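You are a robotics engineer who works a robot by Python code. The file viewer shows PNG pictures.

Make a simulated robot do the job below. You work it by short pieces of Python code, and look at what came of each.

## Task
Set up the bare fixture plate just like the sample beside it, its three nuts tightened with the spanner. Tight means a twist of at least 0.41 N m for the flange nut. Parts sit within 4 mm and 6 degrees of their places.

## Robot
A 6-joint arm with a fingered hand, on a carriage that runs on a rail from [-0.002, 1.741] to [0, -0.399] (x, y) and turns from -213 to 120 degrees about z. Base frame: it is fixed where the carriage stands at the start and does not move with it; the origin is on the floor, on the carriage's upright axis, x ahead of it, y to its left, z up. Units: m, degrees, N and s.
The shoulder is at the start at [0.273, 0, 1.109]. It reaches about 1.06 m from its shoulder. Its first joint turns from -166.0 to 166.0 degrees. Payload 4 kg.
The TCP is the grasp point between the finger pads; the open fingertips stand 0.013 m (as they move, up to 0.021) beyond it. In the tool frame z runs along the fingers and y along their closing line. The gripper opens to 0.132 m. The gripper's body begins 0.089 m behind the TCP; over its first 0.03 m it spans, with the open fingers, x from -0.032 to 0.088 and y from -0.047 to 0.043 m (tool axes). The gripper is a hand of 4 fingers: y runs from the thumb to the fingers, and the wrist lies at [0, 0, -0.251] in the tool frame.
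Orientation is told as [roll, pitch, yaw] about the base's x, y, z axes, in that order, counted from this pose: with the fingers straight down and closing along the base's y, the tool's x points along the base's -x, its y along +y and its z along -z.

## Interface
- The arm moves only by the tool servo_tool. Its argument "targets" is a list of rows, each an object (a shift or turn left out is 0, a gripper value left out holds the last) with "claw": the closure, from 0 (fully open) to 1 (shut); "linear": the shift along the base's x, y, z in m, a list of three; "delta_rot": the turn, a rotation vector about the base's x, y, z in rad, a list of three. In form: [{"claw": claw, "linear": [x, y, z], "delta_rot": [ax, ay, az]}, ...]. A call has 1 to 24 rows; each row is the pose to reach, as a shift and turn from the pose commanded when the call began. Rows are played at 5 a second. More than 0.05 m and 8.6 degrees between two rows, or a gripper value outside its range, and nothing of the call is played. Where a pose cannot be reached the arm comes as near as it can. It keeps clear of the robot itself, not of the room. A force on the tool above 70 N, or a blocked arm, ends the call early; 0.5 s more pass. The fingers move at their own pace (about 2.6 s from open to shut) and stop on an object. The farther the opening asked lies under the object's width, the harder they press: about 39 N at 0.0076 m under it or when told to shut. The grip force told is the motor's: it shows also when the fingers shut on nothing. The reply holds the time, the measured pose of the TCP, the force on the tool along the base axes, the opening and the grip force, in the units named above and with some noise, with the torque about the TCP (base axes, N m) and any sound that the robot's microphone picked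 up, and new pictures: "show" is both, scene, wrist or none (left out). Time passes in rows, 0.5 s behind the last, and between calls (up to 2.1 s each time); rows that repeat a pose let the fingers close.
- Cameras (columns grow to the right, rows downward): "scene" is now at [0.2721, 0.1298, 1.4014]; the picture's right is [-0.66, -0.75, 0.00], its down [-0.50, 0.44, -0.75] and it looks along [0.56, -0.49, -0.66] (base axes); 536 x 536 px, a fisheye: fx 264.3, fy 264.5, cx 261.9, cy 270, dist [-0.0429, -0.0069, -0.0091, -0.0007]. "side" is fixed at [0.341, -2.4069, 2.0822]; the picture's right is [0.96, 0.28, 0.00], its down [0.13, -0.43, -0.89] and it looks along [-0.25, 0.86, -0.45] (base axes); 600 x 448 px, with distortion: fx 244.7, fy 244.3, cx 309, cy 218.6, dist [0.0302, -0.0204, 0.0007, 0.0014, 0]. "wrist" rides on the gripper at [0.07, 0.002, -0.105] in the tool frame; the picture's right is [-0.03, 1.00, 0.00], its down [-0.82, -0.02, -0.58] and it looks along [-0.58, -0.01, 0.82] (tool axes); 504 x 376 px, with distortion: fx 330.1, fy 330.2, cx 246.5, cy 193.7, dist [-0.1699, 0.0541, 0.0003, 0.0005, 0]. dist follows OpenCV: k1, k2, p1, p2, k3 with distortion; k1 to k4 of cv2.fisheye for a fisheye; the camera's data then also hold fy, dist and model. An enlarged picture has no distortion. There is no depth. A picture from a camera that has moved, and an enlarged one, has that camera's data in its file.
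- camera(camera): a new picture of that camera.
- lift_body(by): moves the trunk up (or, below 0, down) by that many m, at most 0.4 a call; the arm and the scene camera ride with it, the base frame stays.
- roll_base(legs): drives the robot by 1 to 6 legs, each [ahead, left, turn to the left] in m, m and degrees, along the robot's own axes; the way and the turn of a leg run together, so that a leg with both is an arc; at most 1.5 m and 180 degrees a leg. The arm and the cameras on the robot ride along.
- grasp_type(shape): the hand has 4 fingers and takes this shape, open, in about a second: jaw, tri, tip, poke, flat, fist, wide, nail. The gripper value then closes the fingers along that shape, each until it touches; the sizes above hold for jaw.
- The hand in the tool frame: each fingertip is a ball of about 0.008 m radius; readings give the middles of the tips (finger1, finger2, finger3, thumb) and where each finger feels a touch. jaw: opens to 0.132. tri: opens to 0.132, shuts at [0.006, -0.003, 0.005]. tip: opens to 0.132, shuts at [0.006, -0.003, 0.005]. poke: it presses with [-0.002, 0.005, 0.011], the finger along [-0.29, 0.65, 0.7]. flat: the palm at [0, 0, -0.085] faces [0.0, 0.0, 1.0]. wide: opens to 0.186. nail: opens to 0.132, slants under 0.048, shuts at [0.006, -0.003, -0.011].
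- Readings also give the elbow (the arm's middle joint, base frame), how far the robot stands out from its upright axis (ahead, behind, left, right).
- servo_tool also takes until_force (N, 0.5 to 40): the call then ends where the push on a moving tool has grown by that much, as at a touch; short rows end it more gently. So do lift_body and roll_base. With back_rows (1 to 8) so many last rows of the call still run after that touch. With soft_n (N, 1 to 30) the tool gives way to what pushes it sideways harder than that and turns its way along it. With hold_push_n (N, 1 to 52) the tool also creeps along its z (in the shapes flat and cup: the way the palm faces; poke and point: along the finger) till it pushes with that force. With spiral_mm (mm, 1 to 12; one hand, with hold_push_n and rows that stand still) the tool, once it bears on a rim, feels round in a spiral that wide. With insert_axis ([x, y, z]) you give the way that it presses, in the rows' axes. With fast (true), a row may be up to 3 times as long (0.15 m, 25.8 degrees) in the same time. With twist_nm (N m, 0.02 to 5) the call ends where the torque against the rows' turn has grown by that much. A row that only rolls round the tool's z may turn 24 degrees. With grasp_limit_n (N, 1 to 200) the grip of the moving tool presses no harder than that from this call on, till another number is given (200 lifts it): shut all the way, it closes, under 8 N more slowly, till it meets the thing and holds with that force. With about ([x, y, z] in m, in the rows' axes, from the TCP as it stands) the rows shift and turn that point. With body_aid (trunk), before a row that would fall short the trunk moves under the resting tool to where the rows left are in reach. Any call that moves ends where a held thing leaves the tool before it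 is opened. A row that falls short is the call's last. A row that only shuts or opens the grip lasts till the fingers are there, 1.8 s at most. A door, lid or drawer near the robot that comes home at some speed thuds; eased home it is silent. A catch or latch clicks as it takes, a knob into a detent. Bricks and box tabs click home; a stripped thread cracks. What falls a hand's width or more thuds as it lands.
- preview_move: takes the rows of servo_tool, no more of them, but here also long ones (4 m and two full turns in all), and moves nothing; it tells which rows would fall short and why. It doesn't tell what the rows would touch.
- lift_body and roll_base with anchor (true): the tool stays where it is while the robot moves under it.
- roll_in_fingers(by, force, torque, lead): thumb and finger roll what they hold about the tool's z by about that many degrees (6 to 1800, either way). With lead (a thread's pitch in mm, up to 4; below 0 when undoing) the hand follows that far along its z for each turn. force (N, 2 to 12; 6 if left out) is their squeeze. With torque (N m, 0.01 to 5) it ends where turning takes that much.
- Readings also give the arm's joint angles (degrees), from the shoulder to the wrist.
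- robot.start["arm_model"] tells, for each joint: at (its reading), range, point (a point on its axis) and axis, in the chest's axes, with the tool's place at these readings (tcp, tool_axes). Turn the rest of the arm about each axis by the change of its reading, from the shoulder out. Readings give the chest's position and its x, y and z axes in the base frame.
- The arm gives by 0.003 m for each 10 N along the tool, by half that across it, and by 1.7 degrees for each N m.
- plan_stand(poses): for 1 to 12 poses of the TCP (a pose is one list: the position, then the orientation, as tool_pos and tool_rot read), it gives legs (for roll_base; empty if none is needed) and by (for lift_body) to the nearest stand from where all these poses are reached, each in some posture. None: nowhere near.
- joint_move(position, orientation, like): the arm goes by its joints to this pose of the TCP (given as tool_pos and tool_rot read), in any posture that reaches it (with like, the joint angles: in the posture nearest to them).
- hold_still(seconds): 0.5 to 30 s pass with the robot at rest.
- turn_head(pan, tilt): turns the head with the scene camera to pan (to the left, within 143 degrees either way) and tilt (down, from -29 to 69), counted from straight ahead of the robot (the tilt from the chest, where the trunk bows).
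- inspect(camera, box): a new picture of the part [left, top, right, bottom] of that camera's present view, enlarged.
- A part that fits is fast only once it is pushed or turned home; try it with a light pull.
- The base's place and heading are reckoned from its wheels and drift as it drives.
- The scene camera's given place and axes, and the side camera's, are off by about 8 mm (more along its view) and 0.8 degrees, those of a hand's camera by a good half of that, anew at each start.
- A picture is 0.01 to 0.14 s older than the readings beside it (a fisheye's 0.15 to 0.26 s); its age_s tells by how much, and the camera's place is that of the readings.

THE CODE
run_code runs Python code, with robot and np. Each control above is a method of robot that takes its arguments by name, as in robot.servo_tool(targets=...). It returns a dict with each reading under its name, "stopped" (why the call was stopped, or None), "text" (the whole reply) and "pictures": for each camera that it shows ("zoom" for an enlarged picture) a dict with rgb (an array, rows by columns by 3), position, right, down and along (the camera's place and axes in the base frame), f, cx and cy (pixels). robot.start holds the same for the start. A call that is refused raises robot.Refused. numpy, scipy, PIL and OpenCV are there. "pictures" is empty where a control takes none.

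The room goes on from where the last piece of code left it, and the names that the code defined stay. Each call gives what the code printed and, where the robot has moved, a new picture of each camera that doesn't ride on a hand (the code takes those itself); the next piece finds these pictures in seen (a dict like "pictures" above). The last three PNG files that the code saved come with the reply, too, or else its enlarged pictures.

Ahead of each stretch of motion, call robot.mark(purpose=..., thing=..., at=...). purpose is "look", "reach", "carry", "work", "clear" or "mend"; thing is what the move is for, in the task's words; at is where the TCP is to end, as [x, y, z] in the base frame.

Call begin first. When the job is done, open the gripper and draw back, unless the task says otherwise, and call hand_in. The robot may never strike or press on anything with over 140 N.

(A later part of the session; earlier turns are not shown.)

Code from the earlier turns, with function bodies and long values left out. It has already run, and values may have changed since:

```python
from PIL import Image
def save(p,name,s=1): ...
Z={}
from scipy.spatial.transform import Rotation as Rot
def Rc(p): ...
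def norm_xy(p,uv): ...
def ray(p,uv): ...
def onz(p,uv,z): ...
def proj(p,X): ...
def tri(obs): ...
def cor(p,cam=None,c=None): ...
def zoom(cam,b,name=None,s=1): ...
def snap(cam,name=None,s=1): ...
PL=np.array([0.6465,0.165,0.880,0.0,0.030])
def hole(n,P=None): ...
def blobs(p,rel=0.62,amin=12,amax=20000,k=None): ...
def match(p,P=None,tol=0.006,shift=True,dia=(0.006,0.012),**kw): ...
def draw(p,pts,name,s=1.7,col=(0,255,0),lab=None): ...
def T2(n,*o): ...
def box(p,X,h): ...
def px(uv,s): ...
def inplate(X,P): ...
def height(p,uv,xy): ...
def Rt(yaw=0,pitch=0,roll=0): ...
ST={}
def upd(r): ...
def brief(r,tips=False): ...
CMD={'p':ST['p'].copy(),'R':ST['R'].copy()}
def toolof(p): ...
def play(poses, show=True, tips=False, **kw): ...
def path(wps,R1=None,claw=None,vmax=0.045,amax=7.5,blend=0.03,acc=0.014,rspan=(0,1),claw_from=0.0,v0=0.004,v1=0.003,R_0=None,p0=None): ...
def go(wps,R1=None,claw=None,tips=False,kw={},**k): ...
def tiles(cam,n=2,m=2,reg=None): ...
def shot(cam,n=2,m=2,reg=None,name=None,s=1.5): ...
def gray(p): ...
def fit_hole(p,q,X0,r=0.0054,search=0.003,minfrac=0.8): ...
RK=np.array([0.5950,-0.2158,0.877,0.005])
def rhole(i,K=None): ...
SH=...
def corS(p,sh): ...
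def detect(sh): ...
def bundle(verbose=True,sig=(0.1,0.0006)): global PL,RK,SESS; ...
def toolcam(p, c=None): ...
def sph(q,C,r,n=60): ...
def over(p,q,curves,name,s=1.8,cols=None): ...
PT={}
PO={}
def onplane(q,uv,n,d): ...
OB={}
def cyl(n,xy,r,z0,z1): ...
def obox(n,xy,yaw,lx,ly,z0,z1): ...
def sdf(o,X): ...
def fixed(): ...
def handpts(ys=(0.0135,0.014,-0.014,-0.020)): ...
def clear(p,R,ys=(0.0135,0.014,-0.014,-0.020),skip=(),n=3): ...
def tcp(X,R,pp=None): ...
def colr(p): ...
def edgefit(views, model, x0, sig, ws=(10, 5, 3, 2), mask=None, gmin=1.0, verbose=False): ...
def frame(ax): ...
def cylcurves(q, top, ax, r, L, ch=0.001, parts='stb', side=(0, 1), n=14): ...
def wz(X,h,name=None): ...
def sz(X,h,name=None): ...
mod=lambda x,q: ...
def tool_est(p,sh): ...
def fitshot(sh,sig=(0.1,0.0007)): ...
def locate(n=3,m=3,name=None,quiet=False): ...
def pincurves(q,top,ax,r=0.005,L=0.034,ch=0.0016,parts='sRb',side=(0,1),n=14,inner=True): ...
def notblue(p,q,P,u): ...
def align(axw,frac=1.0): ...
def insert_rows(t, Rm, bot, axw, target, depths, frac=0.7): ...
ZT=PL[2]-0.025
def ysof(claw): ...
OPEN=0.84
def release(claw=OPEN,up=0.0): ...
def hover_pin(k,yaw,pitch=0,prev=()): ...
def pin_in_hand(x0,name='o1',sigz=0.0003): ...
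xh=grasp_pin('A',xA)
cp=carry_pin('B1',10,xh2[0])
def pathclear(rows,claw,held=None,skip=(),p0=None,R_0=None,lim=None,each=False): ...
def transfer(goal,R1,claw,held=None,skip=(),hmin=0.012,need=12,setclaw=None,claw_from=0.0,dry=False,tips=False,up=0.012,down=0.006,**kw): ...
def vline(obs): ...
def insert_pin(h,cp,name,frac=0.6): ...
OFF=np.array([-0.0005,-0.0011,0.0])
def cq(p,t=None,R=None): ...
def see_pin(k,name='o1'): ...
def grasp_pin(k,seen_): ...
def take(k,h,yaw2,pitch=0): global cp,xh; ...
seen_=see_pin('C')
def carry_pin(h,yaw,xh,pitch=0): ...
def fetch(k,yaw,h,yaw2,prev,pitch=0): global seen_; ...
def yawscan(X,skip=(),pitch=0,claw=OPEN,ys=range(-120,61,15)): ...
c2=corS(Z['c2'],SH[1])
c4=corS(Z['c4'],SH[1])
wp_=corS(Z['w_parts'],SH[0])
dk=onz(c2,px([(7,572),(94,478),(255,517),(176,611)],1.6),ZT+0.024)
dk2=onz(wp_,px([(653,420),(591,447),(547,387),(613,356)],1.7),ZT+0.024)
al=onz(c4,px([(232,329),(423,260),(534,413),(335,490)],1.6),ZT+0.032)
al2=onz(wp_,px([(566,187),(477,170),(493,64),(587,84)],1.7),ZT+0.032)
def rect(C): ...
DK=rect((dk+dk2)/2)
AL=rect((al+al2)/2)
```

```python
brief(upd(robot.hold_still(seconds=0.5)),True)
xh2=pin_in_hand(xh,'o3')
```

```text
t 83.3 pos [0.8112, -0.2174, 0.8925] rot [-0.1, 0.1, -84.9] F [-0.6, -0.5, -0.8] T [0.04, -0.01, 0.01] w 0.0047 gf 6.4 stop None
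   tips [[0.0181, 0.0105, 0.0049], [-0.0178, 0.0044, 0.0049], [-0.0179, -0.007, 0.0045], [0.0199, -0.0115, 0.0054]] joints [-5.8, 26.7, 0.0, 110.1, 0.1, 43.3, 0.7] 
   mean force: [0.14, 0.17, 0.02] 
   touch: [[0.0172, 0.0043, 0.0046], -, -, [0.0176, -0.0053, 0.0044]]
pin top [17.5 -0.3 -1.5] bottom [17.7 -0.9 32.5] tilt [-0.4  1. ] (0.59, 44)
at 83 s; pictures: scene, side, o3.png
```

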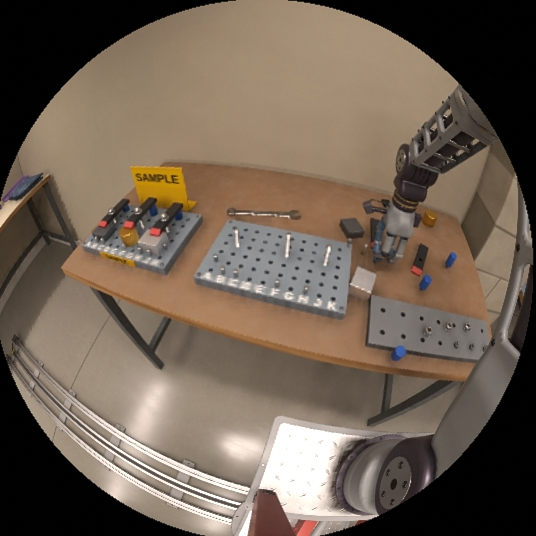

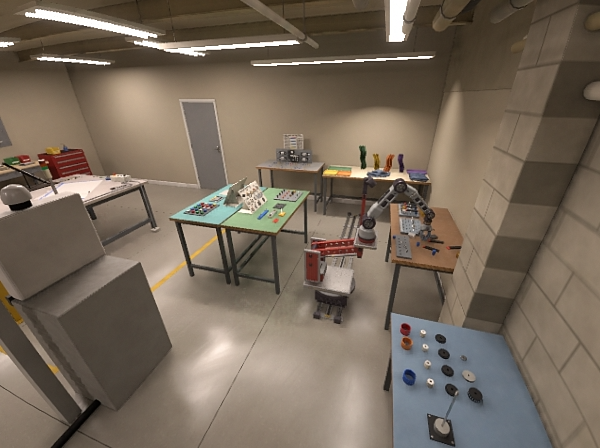

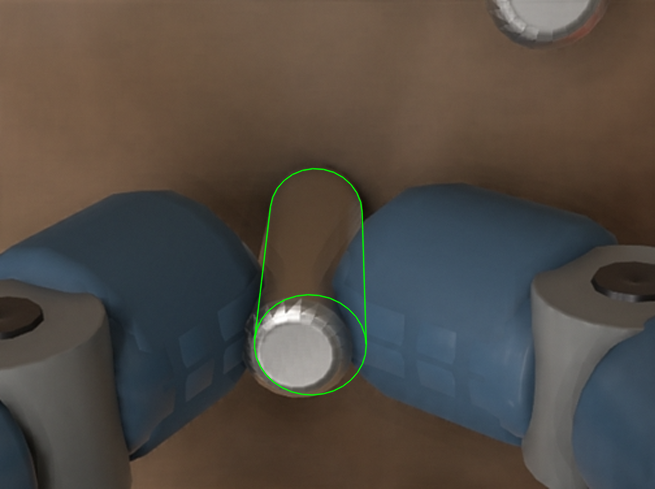

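```python
def pinmod(x,q):
    ax=np.array([x[3],x[4],-1]); cs=pincurves(q,x[:3],ax); a,b,ax=frame(ax); th=np.linspace(0,2*np.pi,25)
    return cs+[x[:3]+0.00345*(np.outer(np.cos(th),a)+np.outer(np.sin(th),b))]
def pin_in_hand(x0,name='o1',sigz=0.0003):
    p=zoom('wrist',[170,60,300,180]); q=toolcam(p); best=None
    for dy in(-0.001,0,0.001):
        for dx in(0,-0.001):
            x,qual=edgefit([(p,q)],pinmod,np.array(x0)+[dx,dy,0,dx/0.034,dy/0.034],[.002,.002,sigz,.05,.05],ws=(10,6,4,2),gmin=0.5,mask=notblue)
            if best is None or qual[0]*qual[1]>best[1][0]*best[1][1]: best=(x,qual)
    x,qual=best
    ax=np.array([x[3],x[4],-1]); ax/=np.linalg.norm(ax); bot=x[:3]-ax*0.034
    print('pin top',(x[:3]*1e3).round(1),'bottom',(bot*1e3).round(1),'tilt',np.degrees(np.arctan(x[3:])).round(1),qual)
    over(p,q,pinmod(x,q),name,1.3)
    return x,bot,ax,qual
xh2=pin_in_hand(xh,'o3')
cp=carry_pin('J1',-65,xh2[0])
```

```text
pin top [17.3 -1.7 -1.5] bottom [18.6 -0.6 32.5] tilt [-2.2 -1.8] (0.58, 62)
place clearance [(4.0, 'plate'), (13.1, 'pinG'), (20.4, 'studJ4')]
transfer h 0.018 rows 10 clear [(6.5, 'plate'), (15.0, 'pinE'), (15.7, 'studJ4')]
t 85.7 pos [0.6518, -0.0884, 0.924] rot [-0.2, 0.0, -65.3] F [-0.4, -0.1, 0.1] T [0.02, -0.02, 0.01] w 0.0055 gf 7.0 stop None
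   tips [[0.0182, 0.0086, 0.0046], [-0.0178, 0.0044, 0.0049], [-0.0179, -0.007, 0.0045], [0.0199, -0.0115, 0.0054]] joints [-27.3, 11.3, 0.0, 128.8, 0.1, 40.1, 2.5] 
   touch: [[0.017, 0.0042, 0.0043], -, -, [0.0177, -0.006, 0.0035]] 
   joints allow a turn about the tool's z of: [170.0, -170.0]
holes 7 res 0.25 tool [ 0.6521 -0.0903  0.923 ] rot [ -0.14  -0.08 -65.27] cmd-tool [ 0.1 -0.4  0. ]
pin top [16.9 -1.7 -1.6] bottom [18.1 -1.2 32.4] tilt [-1.9 -0.8] (0.74, 58)
bottom - hole [-1.1 -0.9  6.6] axis [ 0.0023 -0.034   0.9994]
at 86 s; pictures: scene, side, o3.png, o2.png
```

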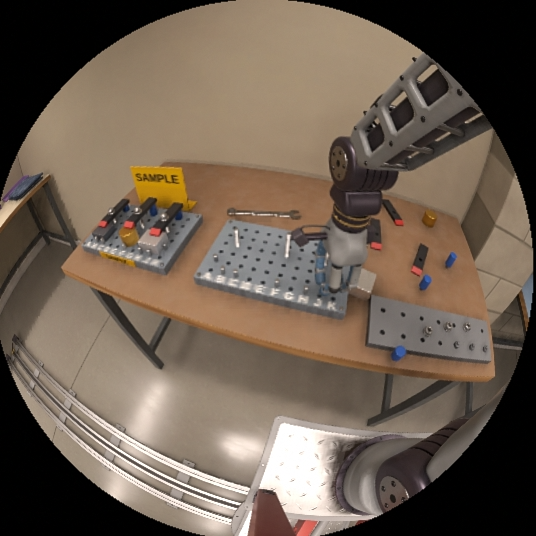

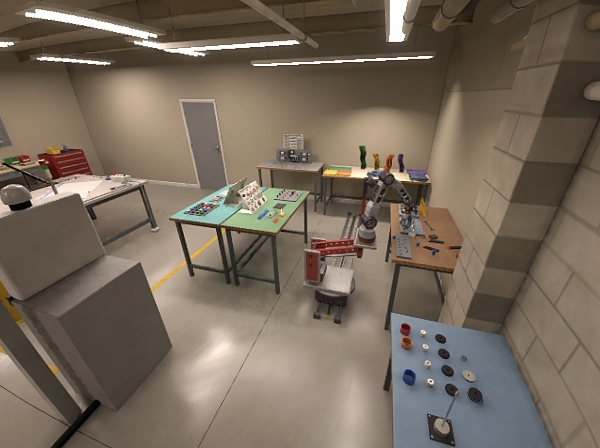

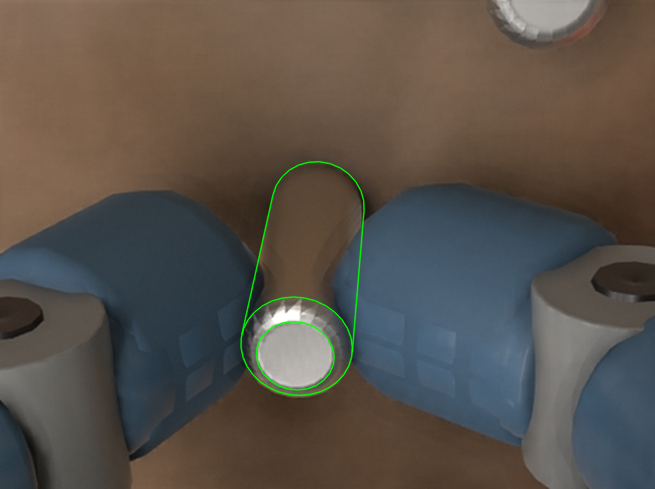

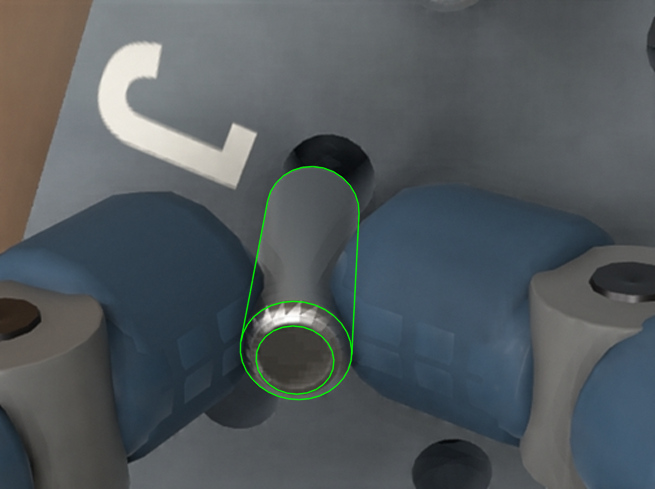

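```python
def take(k,h,yaw2,pitch=0):
    global cp,xh
    xh=grasp_pin(k,seen_)
    if 'touch' not in ST['r']['text']: brief(upd(robot.hold_still(seconds=0.5)),True)
    xh2=pin_in_hand(xh,'o3')
    assert 'touch' in ST['r']['text'] and xh2[3][0]>0.5 and np.linalg.norm(xh2[0][:2]-xh[:2])<0.003
    cp=carry_pin(h,yaw2,xh2[0],pitch)
insert_pin('J1',cp,'pinD',0.7)
fetch('E',-47,'E2',-6,'pinD')
```

```text
t 87.9 pos [0.6533, -0.0869, 0.9022] rot [-0.3, -1.0, -64.9] F [0.0, -0.3, 0.1] T [0.01, -0.01, 0.01] w 0.0056 gf 7.5 stop None 
   touch: [[0.0169, 0.0038, 0.0038], -, -, [0.0178, -0.0054, 0.0048]] 
   joints allow a turn about the tool's z of: [160.0, -170.0]
grasp clearance [(11.5, 'strap2'), (13.5, 'pinF'), (16.2, 'dark')]
transfer h 0.042 rows 10 clear [(5.7, 'plate'), (12.5, 'pinG'), (12.7, 'studJ4')]
t 91.6 pos [0.8387, -0.1816, 0.9196] rot [-0.1, 0.1, -47.1] F [0.1, 0.1, 0.3] T [0.01, 0.0, 0.04] w 0.0215 gf 0.1 stop None
   tips [[0.018, 0.0189, 0.0055], [-0.0183, 0.0175, 0.005], [-0.018, -0.0179, 0.0046], [0.019, -0.018, 0.005]] joints [-9.3, 28.0, 0.0, 102.8, 0.1, 49.4, -33.8] 
   joints allow a turn about the tool's z of: [200.0, -140.0]
pin E [ 0.8258 -0.1686  0.893 ] (0.9, 71) vs map [-0.3  0.5]
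before closing, pin off by [-0.1  0.1  0.1] (0.99, 70)
t 93.9 pos [0.8392, -0.1825, 0.8916] rot [-0.1, 0.1, -47.1] F [0.0, -0.1, 0.3] T [-0.01, -0.01, -0.03] w 0.0047 gf 7.0 stop None
   tips [[0.018, 0.011, 0.0051], [-0.0175, 0.0062, 0.0051], [-0.018, -0.0063, 0.0052], [0.0188, -0.0103, 0.0053]] joints [-9.3, 30.0, 0.0, 104.2, 0.0, 45.9, -33.7] 
   mean force: [0.03, 0.09, 0.06] 
   touch: [[0.0183, 0.0057, 0.0054], -, -, [0.0176, -0.0047, 0.0052]] 
   joints allow a turn about the tool's z of: [200.0, -140.0]
pin top [17.5  0.1 -0.9] bottom [18.  -0.3 33.1] tilt [-0.8  0.7] (0.75, 63)
place clearance [(4.6, 'plate'), (11.3, 'studF4'), (12.4, 'pinH')]
transfer h 0.078 rows 14 clear [(6.5, 'plate'), (11.1, 'strap2'), (11.9, 'studF4')]
t 97.1 pos [0.6929, 0.0452, 0.9243] rot [0.0, 0.1, -6.1] F [0.1, -0.6, -0.9] T [0.0, -0.02, 0.03] w 0.0046 gf 7.5 stop None
   tips [[0.018, 0.011, 0.0051], [-0.0178, 0.0051, 0.0049], [-0.0183, -0.0058, 0.0042], [0.0188, -0.0103, 0.0053]] joints [-38.9, 22.9, 0.0, 110.6, 0.0, 46.7, -45.0] 
   touch: [[0.018, 0.0044, 0.0045], -, -, [0.0164, -0.0054, 0.0054]] 
   joints allow a turn about the tool's z of: [210.0, -120.0]
holes 14 res 0.37 tool [0.6926 0.0451 0.9235] rot [-0.02  0.01 -6.15] cmd-tool [-1.3 -1.2  0.2]
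pin top [16.6  0.  -0.9] bottom [17.9 -0.4 33.1] tilt [-2.2  0.7] (0.68, 57)
bottom - hole [0.3 0.1 6.4] axis [0.0392 0.008  0.9992]
at 97 s; pictures: scene, side, o1.png, o3.png, o2.png
```

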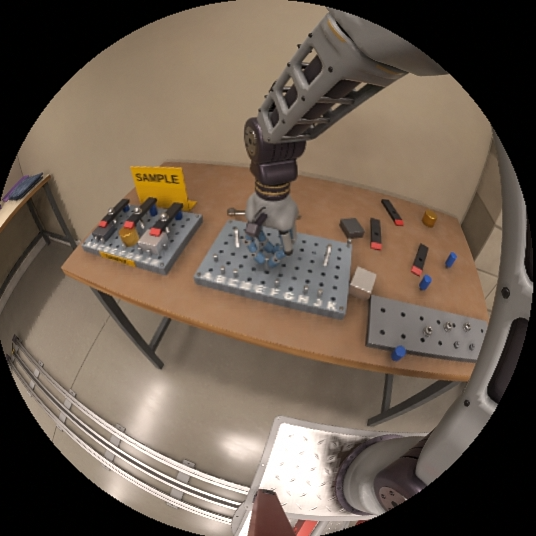

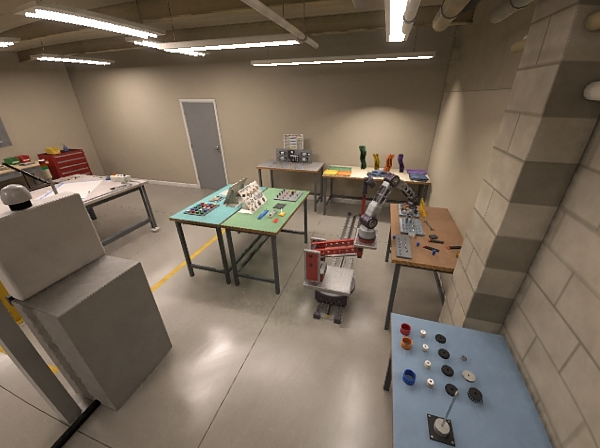

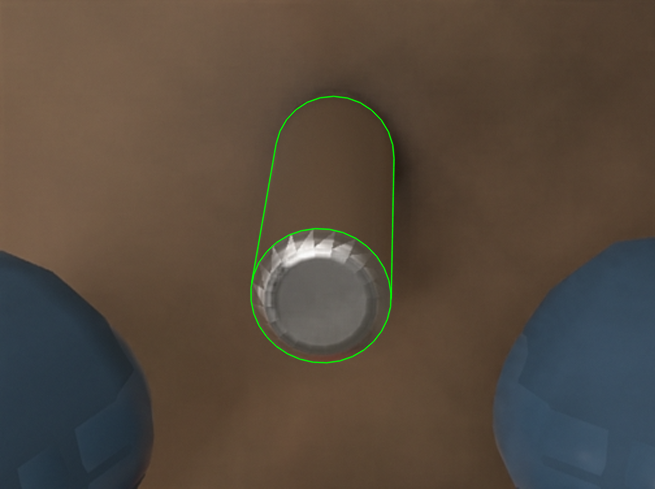

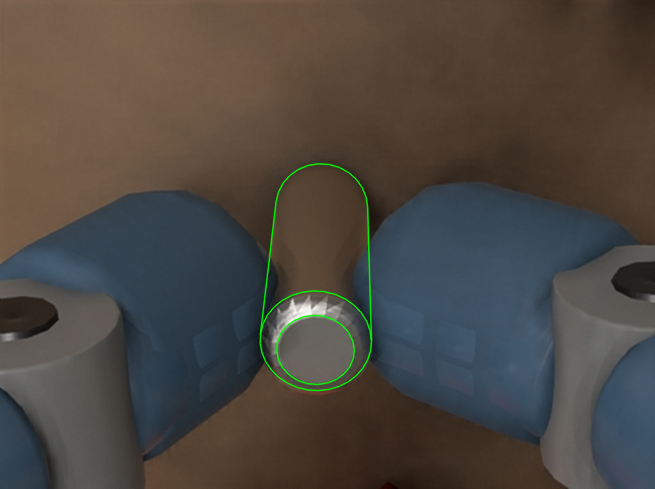

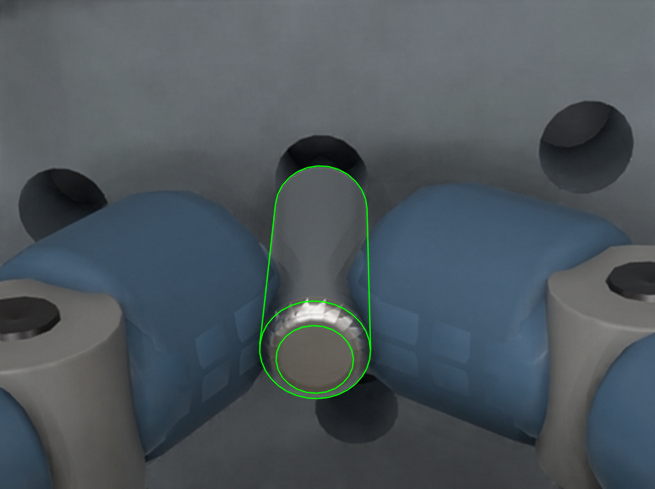

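```python
insert_pin('E2',cp,'pinE',0.6)
_hp=handpts
def handpts(ys=(0.0135,0.014,-0.014,-0.020)):
    P=_hp(ys); return np.vstack([P,[[0.074,y,-0.11,0.018] for y in(-0.024,0.024)],[[-0.04,0,-0.115,0.018]]])
for pt in(-12,-18,-24): yawscan(np.r_[PT['F'][:2],ZT+0.0275],('pinF',),pitch=pt,ys=range(-40,11,5))
for pt in(-18,): yawscan(hole('K2')+[0,0,0.0115],('plate',),pitch=pt,ys=range(-40,21,5))
print(OB['plate'],PT['F'])
c4=corS(Z['c4'],SH[1]); c2=corS(Z['c2'],SH[1]); print(onz(c2,px((283,673),1.6),PL[2]+0.001),onz(c4,px((544,709),1.6),PL[2]+0.001))
```

```text
t 99.2 pos [0.6902, 0.0447, 0.9025] rot [0.6, -1.0, -6.2] F [0.7, -0.3, 1.1] T [-0.01, 0.01, 0.02] w 0.0046 gf 6.9 stop None 
   touch: [[0.0182, 0.0051, 0.0048], -, -, [0.0164, -0.0053, 0.0051]] 
   joints allow a turn about the tool's z of: [210.0, -120.0]
[(-40, 3.0, 'dark'), (-35, 2.6, 'dark'), (-30, 2.5, 'dark'), (-25, 2.7, 'dark'), (-20, 3.5, 'dark'), (-15, 4.5, 'dark'), (-10, 6.2, 'dark'), (-5, 6.6, 'plate'), (0, 5.0, 'plate'), (5, 3.4, 'plate'), (10, 1.8, 'plate')]
[(-40, 4.4, 'plate'), (-35, 5.7, 'plate'), (-30, 5.9, 'dark'), (-25, 6.1, 'dark'), (-20, 7.0, 'dark'), (-15, 8.4, 'dark'), (-10, 8.3, 'plate'), (-5, 6.6, 'plate'), (0, 4.9, 'plate'), (5, 3.1, 'plate'), (10, 1.5, 'plate')]
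[(-40, 4.4, 'plate'), (-35, 5.7, 'plate'), (-30, 7.0, 'plate'), (-25, 8.3, 'plate'), (-20, 8.0, 'studJ4'), (-15, 7.5, 'studJ4'), (-10, 8.1, 'studJ4'), (-5, 6.3, 'plate'), (0, 4.5, 'plate'), (5, 2.8, 'plate'), (10, 1.2, 'plate')]
[(-40, 3.6, 'studJ4'), (-35, 3.4, 'studJ4'), (-30, 4.2, 'studJ4'), (-25, 5.5, 'studJ4'), (-20, 6.4, 'studJ4'), (-15, 7.6, 'studJ4'), (-10, 9.6, 'studJ4'), (-5, 11.2, 'studJ4'), (0, 10.1, 'alu'), (5, 8.6, 'alu'), (10, 6.8, 'pinD'), (15, 4.4, 'pinD'), (20, 2.4, 'pinD')]
('b', array([0.7145, 0.0315]), (np.float64(0.00041720660241023844), 0.103, 0.1575), np.float64(0.8590507069822718), np.float64(0.8840507069822718)) [ 0.8325 -0.1254  0.8931]
[ 0.823  -0.1328  0.8851] [ 0.6138 -0.1327  0.8851]
at 101 s; pictures: scene, side, ins.png
```

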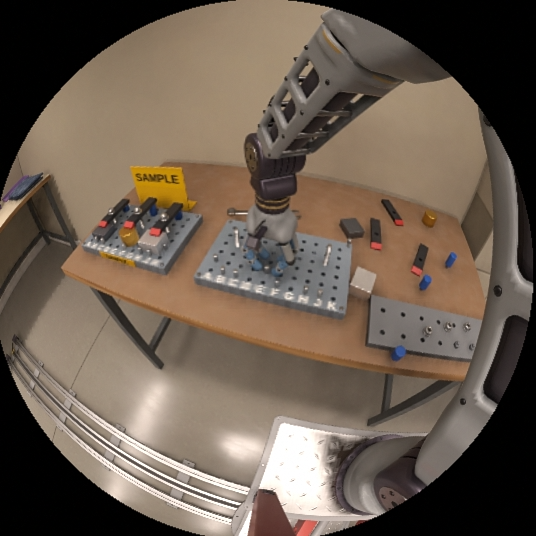

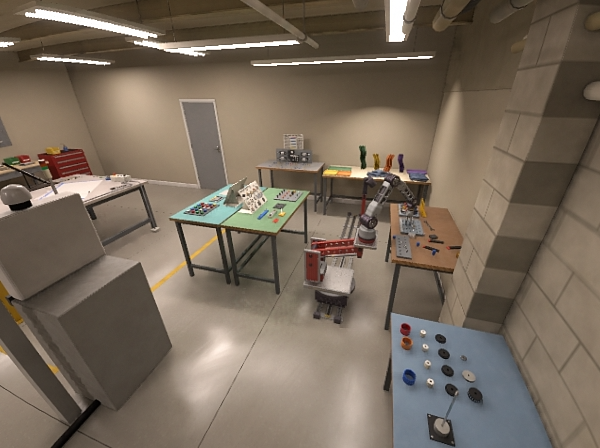

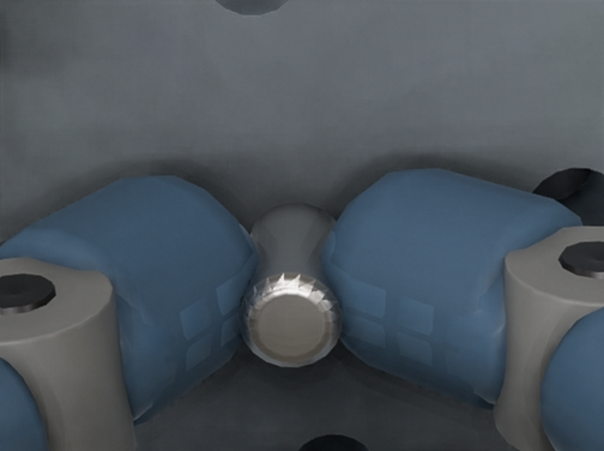

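```python
def fixed():
    obox('table',(0.85,0.05),0,0.65,1.29,0.8,ZT)
    obox('plate',(hole('A1')+hole('K6'))/2+[-0.0005,0,0],np.degrees(PL[3]),0.210,0.33,ZT,PL[2])
    obox('rack',(0.6235,-0.368),0,0.104,0.352,ZT,RK[2])
    for h,z in(('B4',0.052),('F4',0.068),('J4',0.060)): cyl('stud'+h,hole(h),0.005,PL[2],PL[2]+z)
    for i,(a,b) in enumerate([(-0.7,-0.65),(-0.7,9.65),(5.65,-0.65),(5.65,9.65)]): cyl(f'bolt{i}',hole((b,a)),0.005,PL[2],PL[2]+0.003)
fixed()
for pt in(-15,-20,-25): yawscan(np.r_[PT['F'][:2],ZT+0.0285],('pinF',),pitch=pt,ys=range(-50,1,5),claw=0.85)
for pt in(-20,): yawscan(hole('K2')+[0,0,0.0125],('plate',),pitch=pt,ys=range(-20,11,5))
```

```text
[(-50, -4.6, 'plate'), (-45, -3.8, 'plate'), (-40, -2.9, 'plate'), (-35, -2.0, 'plate'), (-30, -1.1, 'plate'), (-25, -0.3, 'plate'), (-20, 0.4, 'plate'), (-15, 1.2, 'plate'), (-10, 2.0, 'plate'), (-5, 0.5, 'plate'), (0, -1.0, 'plate')]
[(-50, -4.7, 'plate'), (-45, -3.9, 'plate'), (-40, -3.0, 'plate'), (-35, -2.1, 'plate'), (-30, -1.2, 'plate'), (-25, -0.4, 'plate'), (-20, 0.4, 'plate'), (-15, 1.1, 'plate'), (-10, 2.0, 'plate'), (-5, 0.5, 'plate'), (0, -1.0, 'plate')]
[(-50, -4.9, 'plate'), (-45, -4.0, 'plate'), (-40, -3.1, 'plate'), (-35, -2.1, 'plate'), (-30, -1.2, 'plate'), (-25, -0.4, 'plate'), (-20, 0.3, 'plate'), (-15, 1.1, 'plate'), (-10, 2.0, 'plate'), (-5, 0.5, 'plate'), (0, -1.0, 'plate')]
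[(-20, 7.1, 'studJ4'), (-15, 8.6, 'studJ4'), (-10, 10.5, 'studJ4'), (-5, 11.7, 'alu'), (0, 10.8, 'alu'), (5, 9.2, 'pinD'), (10, 6.8, 'pinD')]
at 101 s; pictures: none, as the robot has not moved
```

```python
GZ=0.0055
def vis(p,q,P,u):
    ok=notblue(p,q,P,u); c=q['position']; 
    if np.linalg.norm(c)>0.3:
        f=np.clip((PL[2]+0.0005-P[:,2])/(c[2]-P[:,2]),0,1); Q=P+(c-P)*f[:,None]; Q[:,2]=PL[2]-0.001
        ok&=~((P[:,2]<PL[2]+0.0005)&(sdf(OB['plate'],Q)<0.001))
    return ok
hover_pin('F',-10,-20,prev=('pinE',))
p=wz(np.r_[PT['F'][:2],ZT+0.027],0.025); q=cq(p)
mod=lambda x,q: pincurves(q,[x[0],x[1],x[2]],[0,0,1],L=0.034)
x,qual=edgefit([(p,q)],mod,np.r_[PT['F'][:2],ZT+0.034],[.003,.003,.0004],ws=(16,8,4,2),gmin=0.5,mask=vis); print(x,qual,PT['F'])
over(p,q,mod(x,q),'o1',1.5)
sh,t,Rm=locate(name='w1')
```

```text
grasp clearance [(2.0, 'plate'), (11.1, 'bolt3'), (11.5, 'dark')]
transfer h 0.078 rows 12 clear [(6.6, 'plate'), (10.5, 'pinH'), (12.1, 'studF4')]
t 103.5 pos [0.849, -0.1263, 0.924] rot [0.0, -19.9, -9.8] F [-0.5, 0.6, -0.6] T [0.02, -0.01, 0.01] w 0.0228 gf 0.1 stop None
   tips [[0.0176, 0.0194, 0.0052], [-0.0186, 0.0174, 0.0051], [-0.0176, -0.0183, 0.0046], [0.0188, -0.0185, 0.0059]] joints [-18.8, 22.7, 0.0, 113.7, -20.4, 27.5, -44.6] 
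   joints allow a turn about the tool's z of: [210.0, -130.0]
[ 0.8308 -0.1254  0.8929] (0.93, 44) [ 0.8325 -0.1254  0.8931]
holes 0 res None tool [ 0.8488 -0.1262  0.9239] rot [  0.23 -19.97  -9.92] cmd-tool [-1.  -1.8  0.2]
at 103 s; pictures: scene, side, o1.png, w1.png
```

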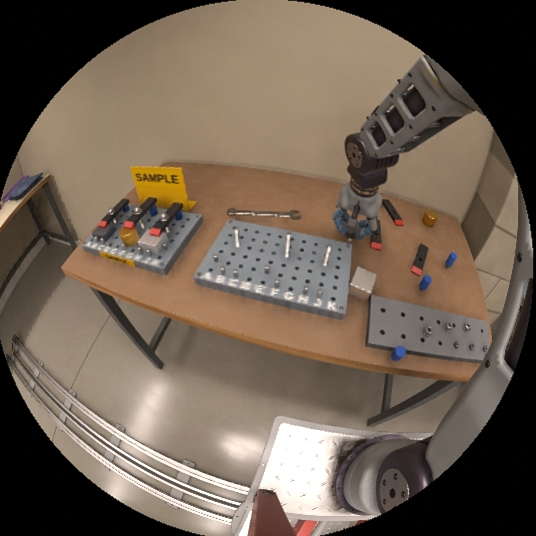

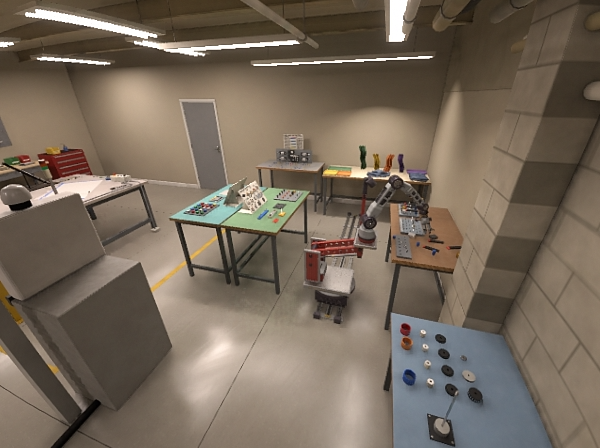

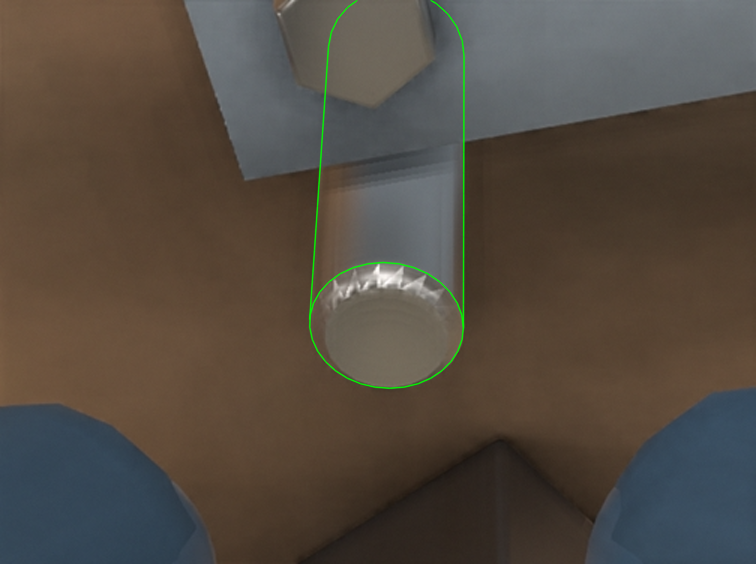

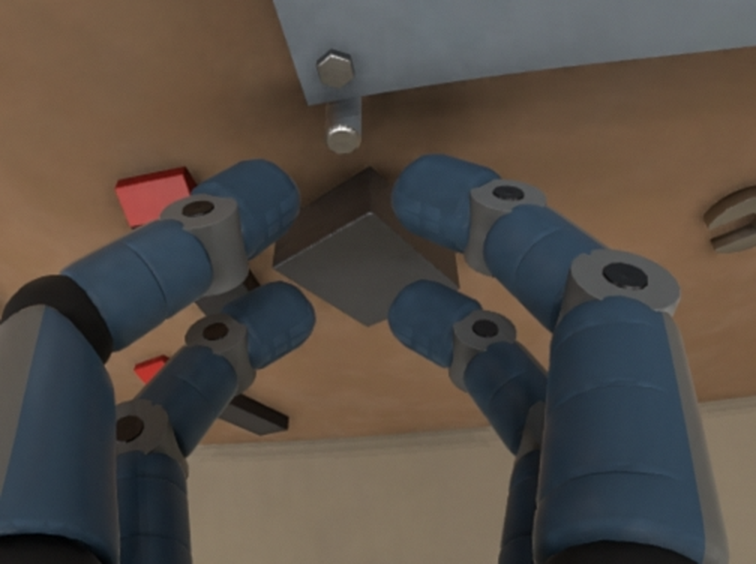

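```python
print('corner',onz(q,px((245,180),1.5),PL[2]),'edge',onz(q,px((755,91),1.5),PL[2]),'K6',hole('K6'))
shs=shot('scene',3,2,(190,215,360,320)); print(detect(shs)); fitshot(shs); print(shs['d'])
ps=sz(np.r_[PT['F'][:2],ZT+0.027],0.025); qs=corS(ps,shs)
y,qual2=edgefit([(ps,qs)],mod,x,[.003,.003,.0003],ws=(10,6,4,2),gmin=0.5,mask=vis); print(y,qual2)
y,qual2=edgefit([(ps,qs),(p,q)],mod,x,[.003,.003,.002],ws=(10,6,4,2),gmin=0.5,mask=vis); print(y,qual2)
over(ps,qs,mod(y,qs),'o2',1.5)
```

```text
corner [ 0.8233 -0.1332  0.8841] edge [ 0.8235 -0.1002  0.8841] K6 [ 0.7945 -0.1035  0.8841]
(58, np.float64(0.005235223010398955))
[-0.0011  0.0008 -0.0004  0.0002  0.0005  0.0003]
[ 0.8327 -0.1257  0.8929] (0.97, 39)
[ 0.8287 -0.125   0.8958] (0.61, 85)
at 103 s; pictures: o2.png
```

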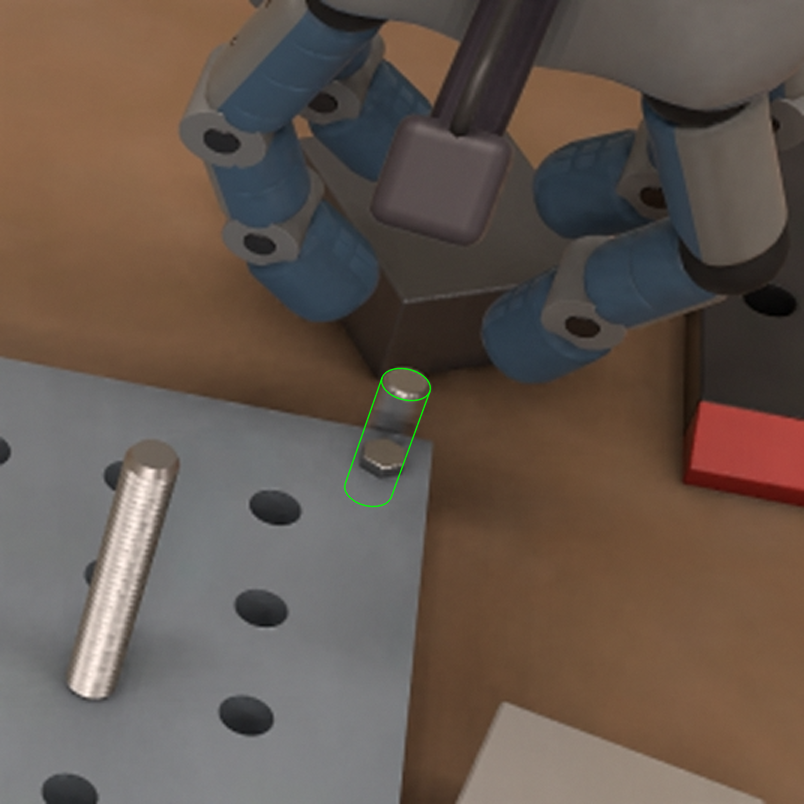

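```python
print(onz(qs,px([(433,441),(0,357),(399,800)],1.5),PL[2]), onz(qs,px((382,455),1.5),PL[2]+0.003), onz(q,px((356,30),1.5),PL[2]+0.003))
print(onz(qs,px((406,381),1.5),ZT+0.034), onz(q,px((388,338),1.5),ZT+0.034))
print(onz(qs,px((404,302),1.5),ZT+0.024), onz(cq(Z['w1']),px((371,213),1.5),ZT+0.024))
```

```text
[[ 0.8245 -0.1336  0.8841]
 [ 0.8244 -0.0421  0.8841]
 [ 0.7212 -0.1335  0.8841]] [ 0.8135 -0.123   0.8871] [ 0.813  -0.123   0.8871]
[ 0.8312 -0.1252  0.8931] [ 0.8304 -0.1252  0.8931]
[ 0.8698 -0.1249  0.8831] [ 0.8692 -0.1249  0.8831]
at 103 s; pictures: none, as the robot has not moved
```

```python
PT['F']=np.array([0.8308,-0.1254,0.893]); GZ=0.0048
R=Rt(-4)@Rot.from_rotvec([0,np.radians(-20),0]).as_matrix(); x=np.array([0.8308,-0.1253,0.893])
goal=tcp(x-[0,0,GZ],R); P1=goal+OFF
play(path([P1+[0,0,0.018],P1],R,vmax=0.012,blend=0.006,rspan=(0,0.5)),until_force=4)
pre=zoom('wrist',[170,60,300,180]); q=cq(pre)
y,qual=edgefit([(pre,q)],mod,x,[.002,.002,.0003],ws=(14,7,4,2),gmin=0.5,mask=vis); print(y,qual)
over(pre,q,mod(y,q),'o1',1.3)
assert not ST['r']['stopped'] and qual[0]>0.6
P1=P1+np.r_[(y-x)[:2],0]
r=play([(P1,CMD['R'],1.0)]*3,grasp_limit_n=7,tips=True); OB.pop('pinF')
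top=R.T@(x-goal); ax=R.T@[0,0,1.]; xh=np.r_[top,ax[0]/-ax[2],ax[1]/-ax[2]]; print(xh)
xh2=pin_in_hand(xh,'o3')
```

```text
t 104.8 pos [0.8471, -0.1257, 0.9003] rot [0.0, -19.7, -4.1] F [0.2, 0.0, 0.0] T [0.0, -0.01, -0.02] w 0.0228 gf 0.0 stop None 
   joints allow a turn about the tool's z of: [220.0, -120.0]
[ 0.8318 -0.1251  0.8932] (0.91, 43)
t 105.9 pos [0.8467, -0.1259, 0.9001] rot [0.1, -19.9, -4.3] F [0.6, 0.1, 1.1] T [0.0, 0.01, 0.02] w 0.0039 gf 0.1 stop None
   tips [[0.0186, 0.0118, 0.0067], [-0.0178, 0.0098, 0.0055], [-0.0176, -0.0074, 0.0048], [0.0197, -0.0105, 0.0054]] joints [-18.1, 24.4, 0.0, 115.7, -19.4, 22.6, -51.0] 
   mean force: [-0.28, -0.03, 0.02] 
   touch: [[0.0177, 0.0058, 0.006], -, -, [0.0184, -0.0051, 0.0065]] 
   joints allow a turn about the tool's z of: [220.0, -120.0]
[ 0.0167 -0.0002  0.0005 -0.364   0.    ]
pin top [16.6 -0.   0.5] bottom [28.6 -0.8 32.3] tilt [-20.7   1.3] (0.67, 70)
at 106 s; pictures: scene, side, o1.png, o3.png
```

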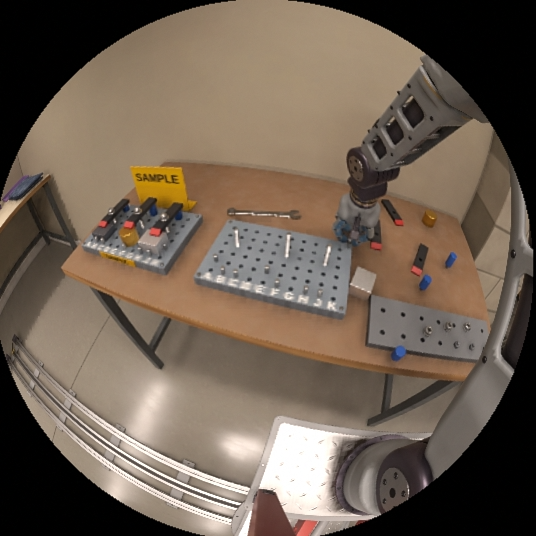

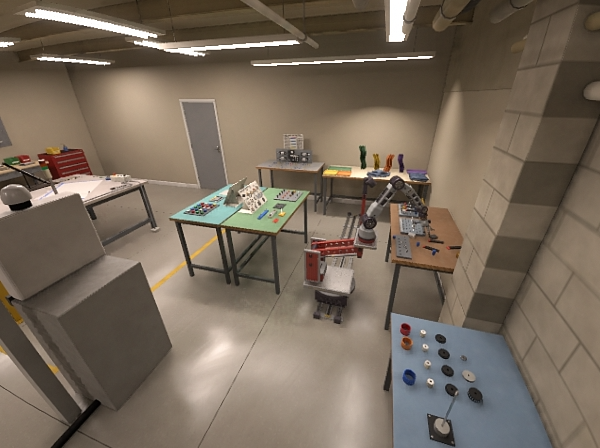

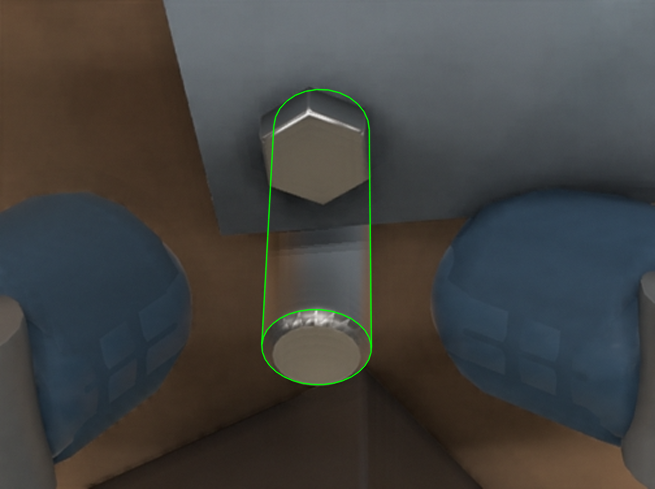

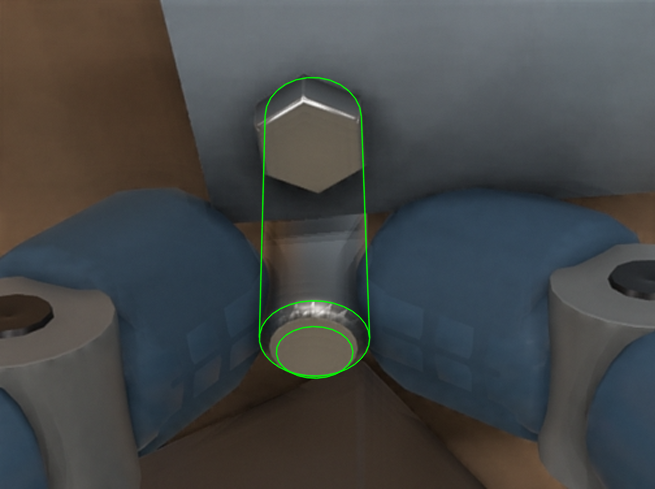

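```python
brief(upd(robot.hold_still(seconds=0.5)),True)
assert ST['r']['finger_force']>2 and 'touch' in ST['r']['text']
R=Rt(-2)@Rot.from_rotvec([0,np.radians(-20),0]).as_matrix(); h='K2'
ax=np.array([xh[3],xh[4],-1]); ax/=np.linalg.norm(ax); bot=xh[:3]-ax*0.034
robot.mark(purpose='carry',thing='locating pin',at=list(hole(h)+[0,0,-0.0155]-R@bot))
held=np.array([np.r_[bot+ax*s,0.005] for s in(0.005,0.012,0.02)])
transfer(hole(h)+[0,0,0.0065]-R@(bot-[0.0006,0,0])+OFF,R,0.92,held=held,skip=('table',),need=12,tips=True,up=0.032)
sh,t,Rm=locate()
x,bot,ax,qual=pin_in_hand(xh,'o2')
print('bottom - hole',((t+Rm@bot-hole(h))*1e3).round(1),'axis',Rm@ax)
cp=(t,Rm,bot,ax,qual,len(sh['obs']))
```

```text
t 106.4 pos [0.8468, -0.1259, 0.8998] rot [0.0, -19.9, -4.3] F [-0.2, 0.2, 0.1] T [0.02, 0.02, -0.02] w 0.0049 gf 7.1 stop None
   tips [[0.0187, 0.0112, 0.0048], [-0.0176, 0.0067, 0.0054], [-0.0181, -0.0049, 0.0045], [0.0197, -0.0105, 0.0054]] joints [-18.1, 24.4, 0.0, 115.7, -19.5, 22.5, -50.9] 
   mean force: [0.22, -0.49, 0.12] 
   touch: [[0.0176, 0.0051, 0.0052], -, -, [0.0182, -0.0048, 0.005]]
transfer h 0.036 rows 9 clear [(0.4, 'plate'), (6.5, 'bolt3'), (12.9, 'studJ4')]
t 108.6 pos [0.6885, -0.1037, 0.931] rot [-0.2, -19.9, -2.1] F [0.1, -0.3, -0.6] T [-0.01, 0.0, -0.05] w 0.0031 gf 7.1 stop None
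   tips [[0.0187, 0.0112, 0.0048], [-0.0181, 0.0074, 0.004], [-0.0181, -0.0049, 0.0045], [0.0199, -0.0099, 0.0053]] joints [-29.6, 6.9, 0.0, 136.6, -29.0, 22.0, -32.6] 
   touch: [[0.0178, 0.0059, 0.0052], -, -, [0.0186, -0.0054, 0.0056]] 
   joints allow a turn about the tool's z of: [200.0, -140.0]
holes 7 res 0.34 tool [ 0.6888 -0.1028  0.9311] rot [ -0.13 -20.04  -2.09] cmd-tool [ 0.2 -2.2 -0.6]
pin top [16.2 -0.1  0.7] bottom [29.2  0.3 32.1] tilt [-22.4  -0.9] (0.62, 65)
bottom - hole [-2.1  1.6  6.9] axis [ 0.0413 -0.0135  0.9991]
at 109 s; pictures: scene, side, o2.png
```

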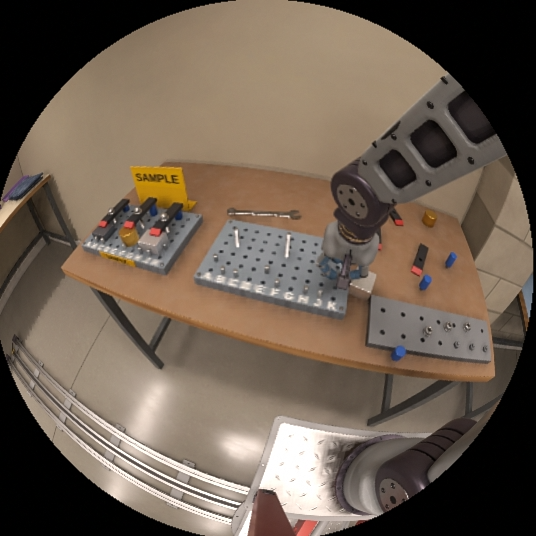

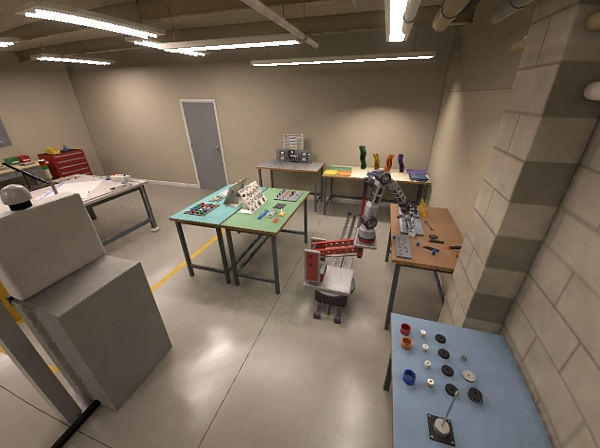

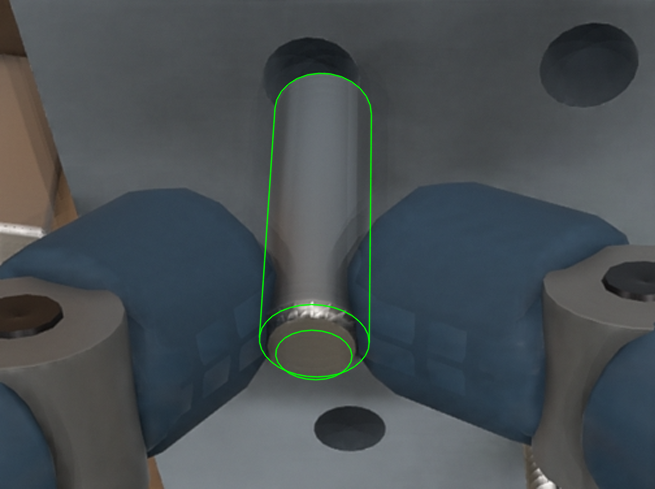

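```python
insert_pin('K2',cp,'pinF',0.5)
shs=shot('scene',3,2,(190,215,360,320)); print(detect(shs)); fitshot(shs)
HP={}
ims=[]
for k,h0 in(('short',0.036),('mid',0.044),('tall',0.052)):
    ps=sz(np.r_[PO[k][:2],ZT+0.025],0.04); qs=corS(ps,shs)
    key={'short':'c9','mid':'c1','tall':'c1'}[k]; p0=Z[key]; q0=corS(p0,SH[1])
    pm=lambda x,q: cylcurves(q,[x[0],x[1],x[2]],[0,0,1],x[3],x[4],ch=0.001,parts='stb')
    y,qual=edgefit([(ps,qs),(p0,q0)],pm,[PO[k][0],PO[k][1],ZT+h0,0.012,h0-0.012],[.003,.003,.003,.001,.003],ws=(14,8,4,2),gmin=1.5); print(k,y,y[2]-ZT,qual); HP[k]=y
    ims.append(over(ps,qs,pm(y,qs),None,1.0))
Image.fromarray(np.hstack(ims)).save('o1.png')
```

```text
t 110.3 pos [0.69, -0.1059, 0.9232] rot [-0.2, -21.0, -2.0] F [-0.3, -0.8, -0.8] T [0.0, 0.01, 0.02] w 0.0029 gf 7.0 stop stopped in row 6: the force on the tool changed by as much as was asked; the commanded pose now lies on the row's line, as far along as the tool got 
   touch: [[0.0177, 0.0049, 0.005], -, -, [0.0191, -0.0048, 0.0053]] 
   joints allow a turn about the tool's z of: [200.0, -140.0] 
   stopped in row 6: the force on the tool changed by as much as was asked; the commanded pose now lies on the row's line, as far along as the tool got
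Traceback (most recent call last):
  File "code44", line 2, in <module>
    insert_pin('K2',cp,'pinF',0.5)
    ~~~~~~~~~~^^^^^^^^^^^^^^^^^^^^
  File "code29", line 7, in insert_pin
    zoom('wrist',[170,60,300,180],'o1',1.3); raise RuntimeError('stopped')
                                             ^^^^^^^^^^^^^^^^^^^^^^^^^^^^^
RuntimeError: stopped
at 110 s; pictures: scene, side, o1.png
```

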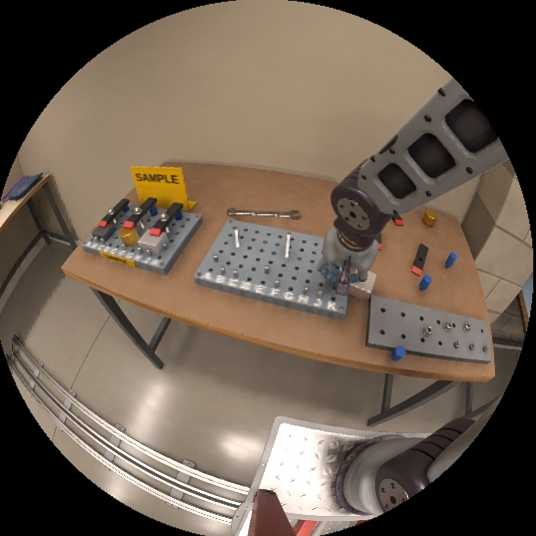

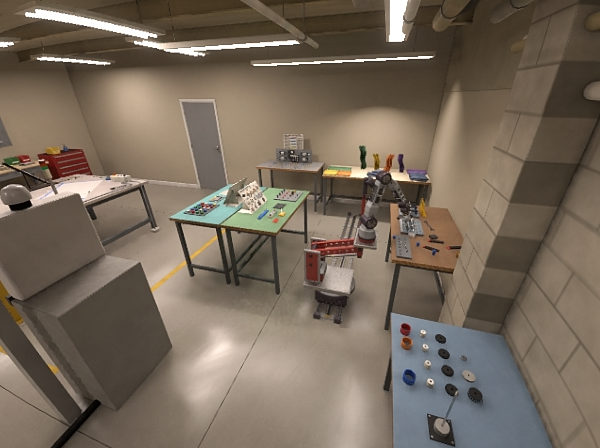

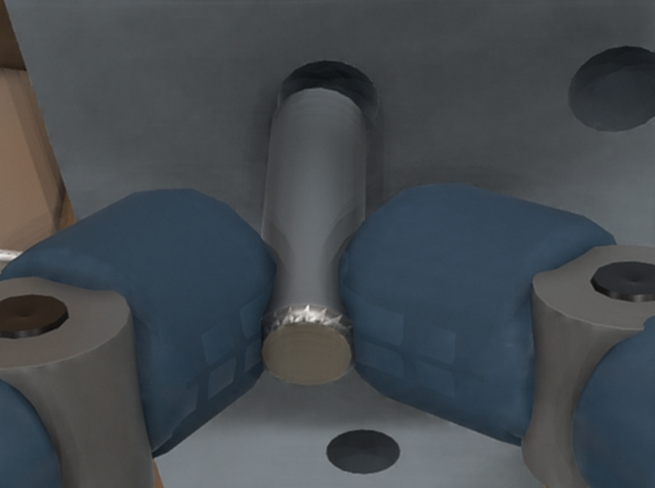

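```python
sh,t,Rm=locate()
p=zoom('wrist',[200,70,290,140]); q=corS(p,sh)
x,bot,ax,qual=pin_in_hand(xh,'o2'); print('bottom - hole',((t+Rm@bot-hole('K2'))*1e3).round(1),'axis',Rm@ax)
fm=lambda y,q: cylcurves(q,np.r_[y[:2],PL[2]]+[y[2]*0.02,y[3]*0.02,0.02],[y[2],y[3],1],0.005,0.02,ch=0.0012,parts='sb')
y,qual=edgefit([(p,q)],fm,np.r_[hole('K2')[:2]+[0.002,-0.0005],0,0],[.002,.002,.02,.02],ws=(14,8,4,2),gmin=0.5,mask=notblue); print((y[:2]-hole('K2')[:2])*1e3,y[2:],qual)
th=np.linspace(0,2*np.pi,40); ring=lambda C,r: np.array(C)+r*np.c_[np.cos(th),np.sin(th),0*th]
over(p,q,fm(y,q)+[ring(hole('K2'),0.0052)],'o1',1.5); save(p,'o3.png',1.5)
```

```text
holes 6 res 0.34 tool [ 0.6907 -0.1049  0.9236] rot [ -0.25 -21.12  -2.02] cmd-tool [-0.7 -1.  -0.4]
pin top [15.8 -0.7  0.2] bottom [27.5 -0.2 32.1] tilt [-20.2  -1.1] (0.82, 60)
bottom - hole [ 2.1 -1.1 -0.3] axis [-0.0164 -0.0127  0.9998]
[ 2.2251 -1.0644] [-0.0273 -0.0163] (1.0, 34)
at 110 s; pictures: o2.png, o1.png, o3.png
```

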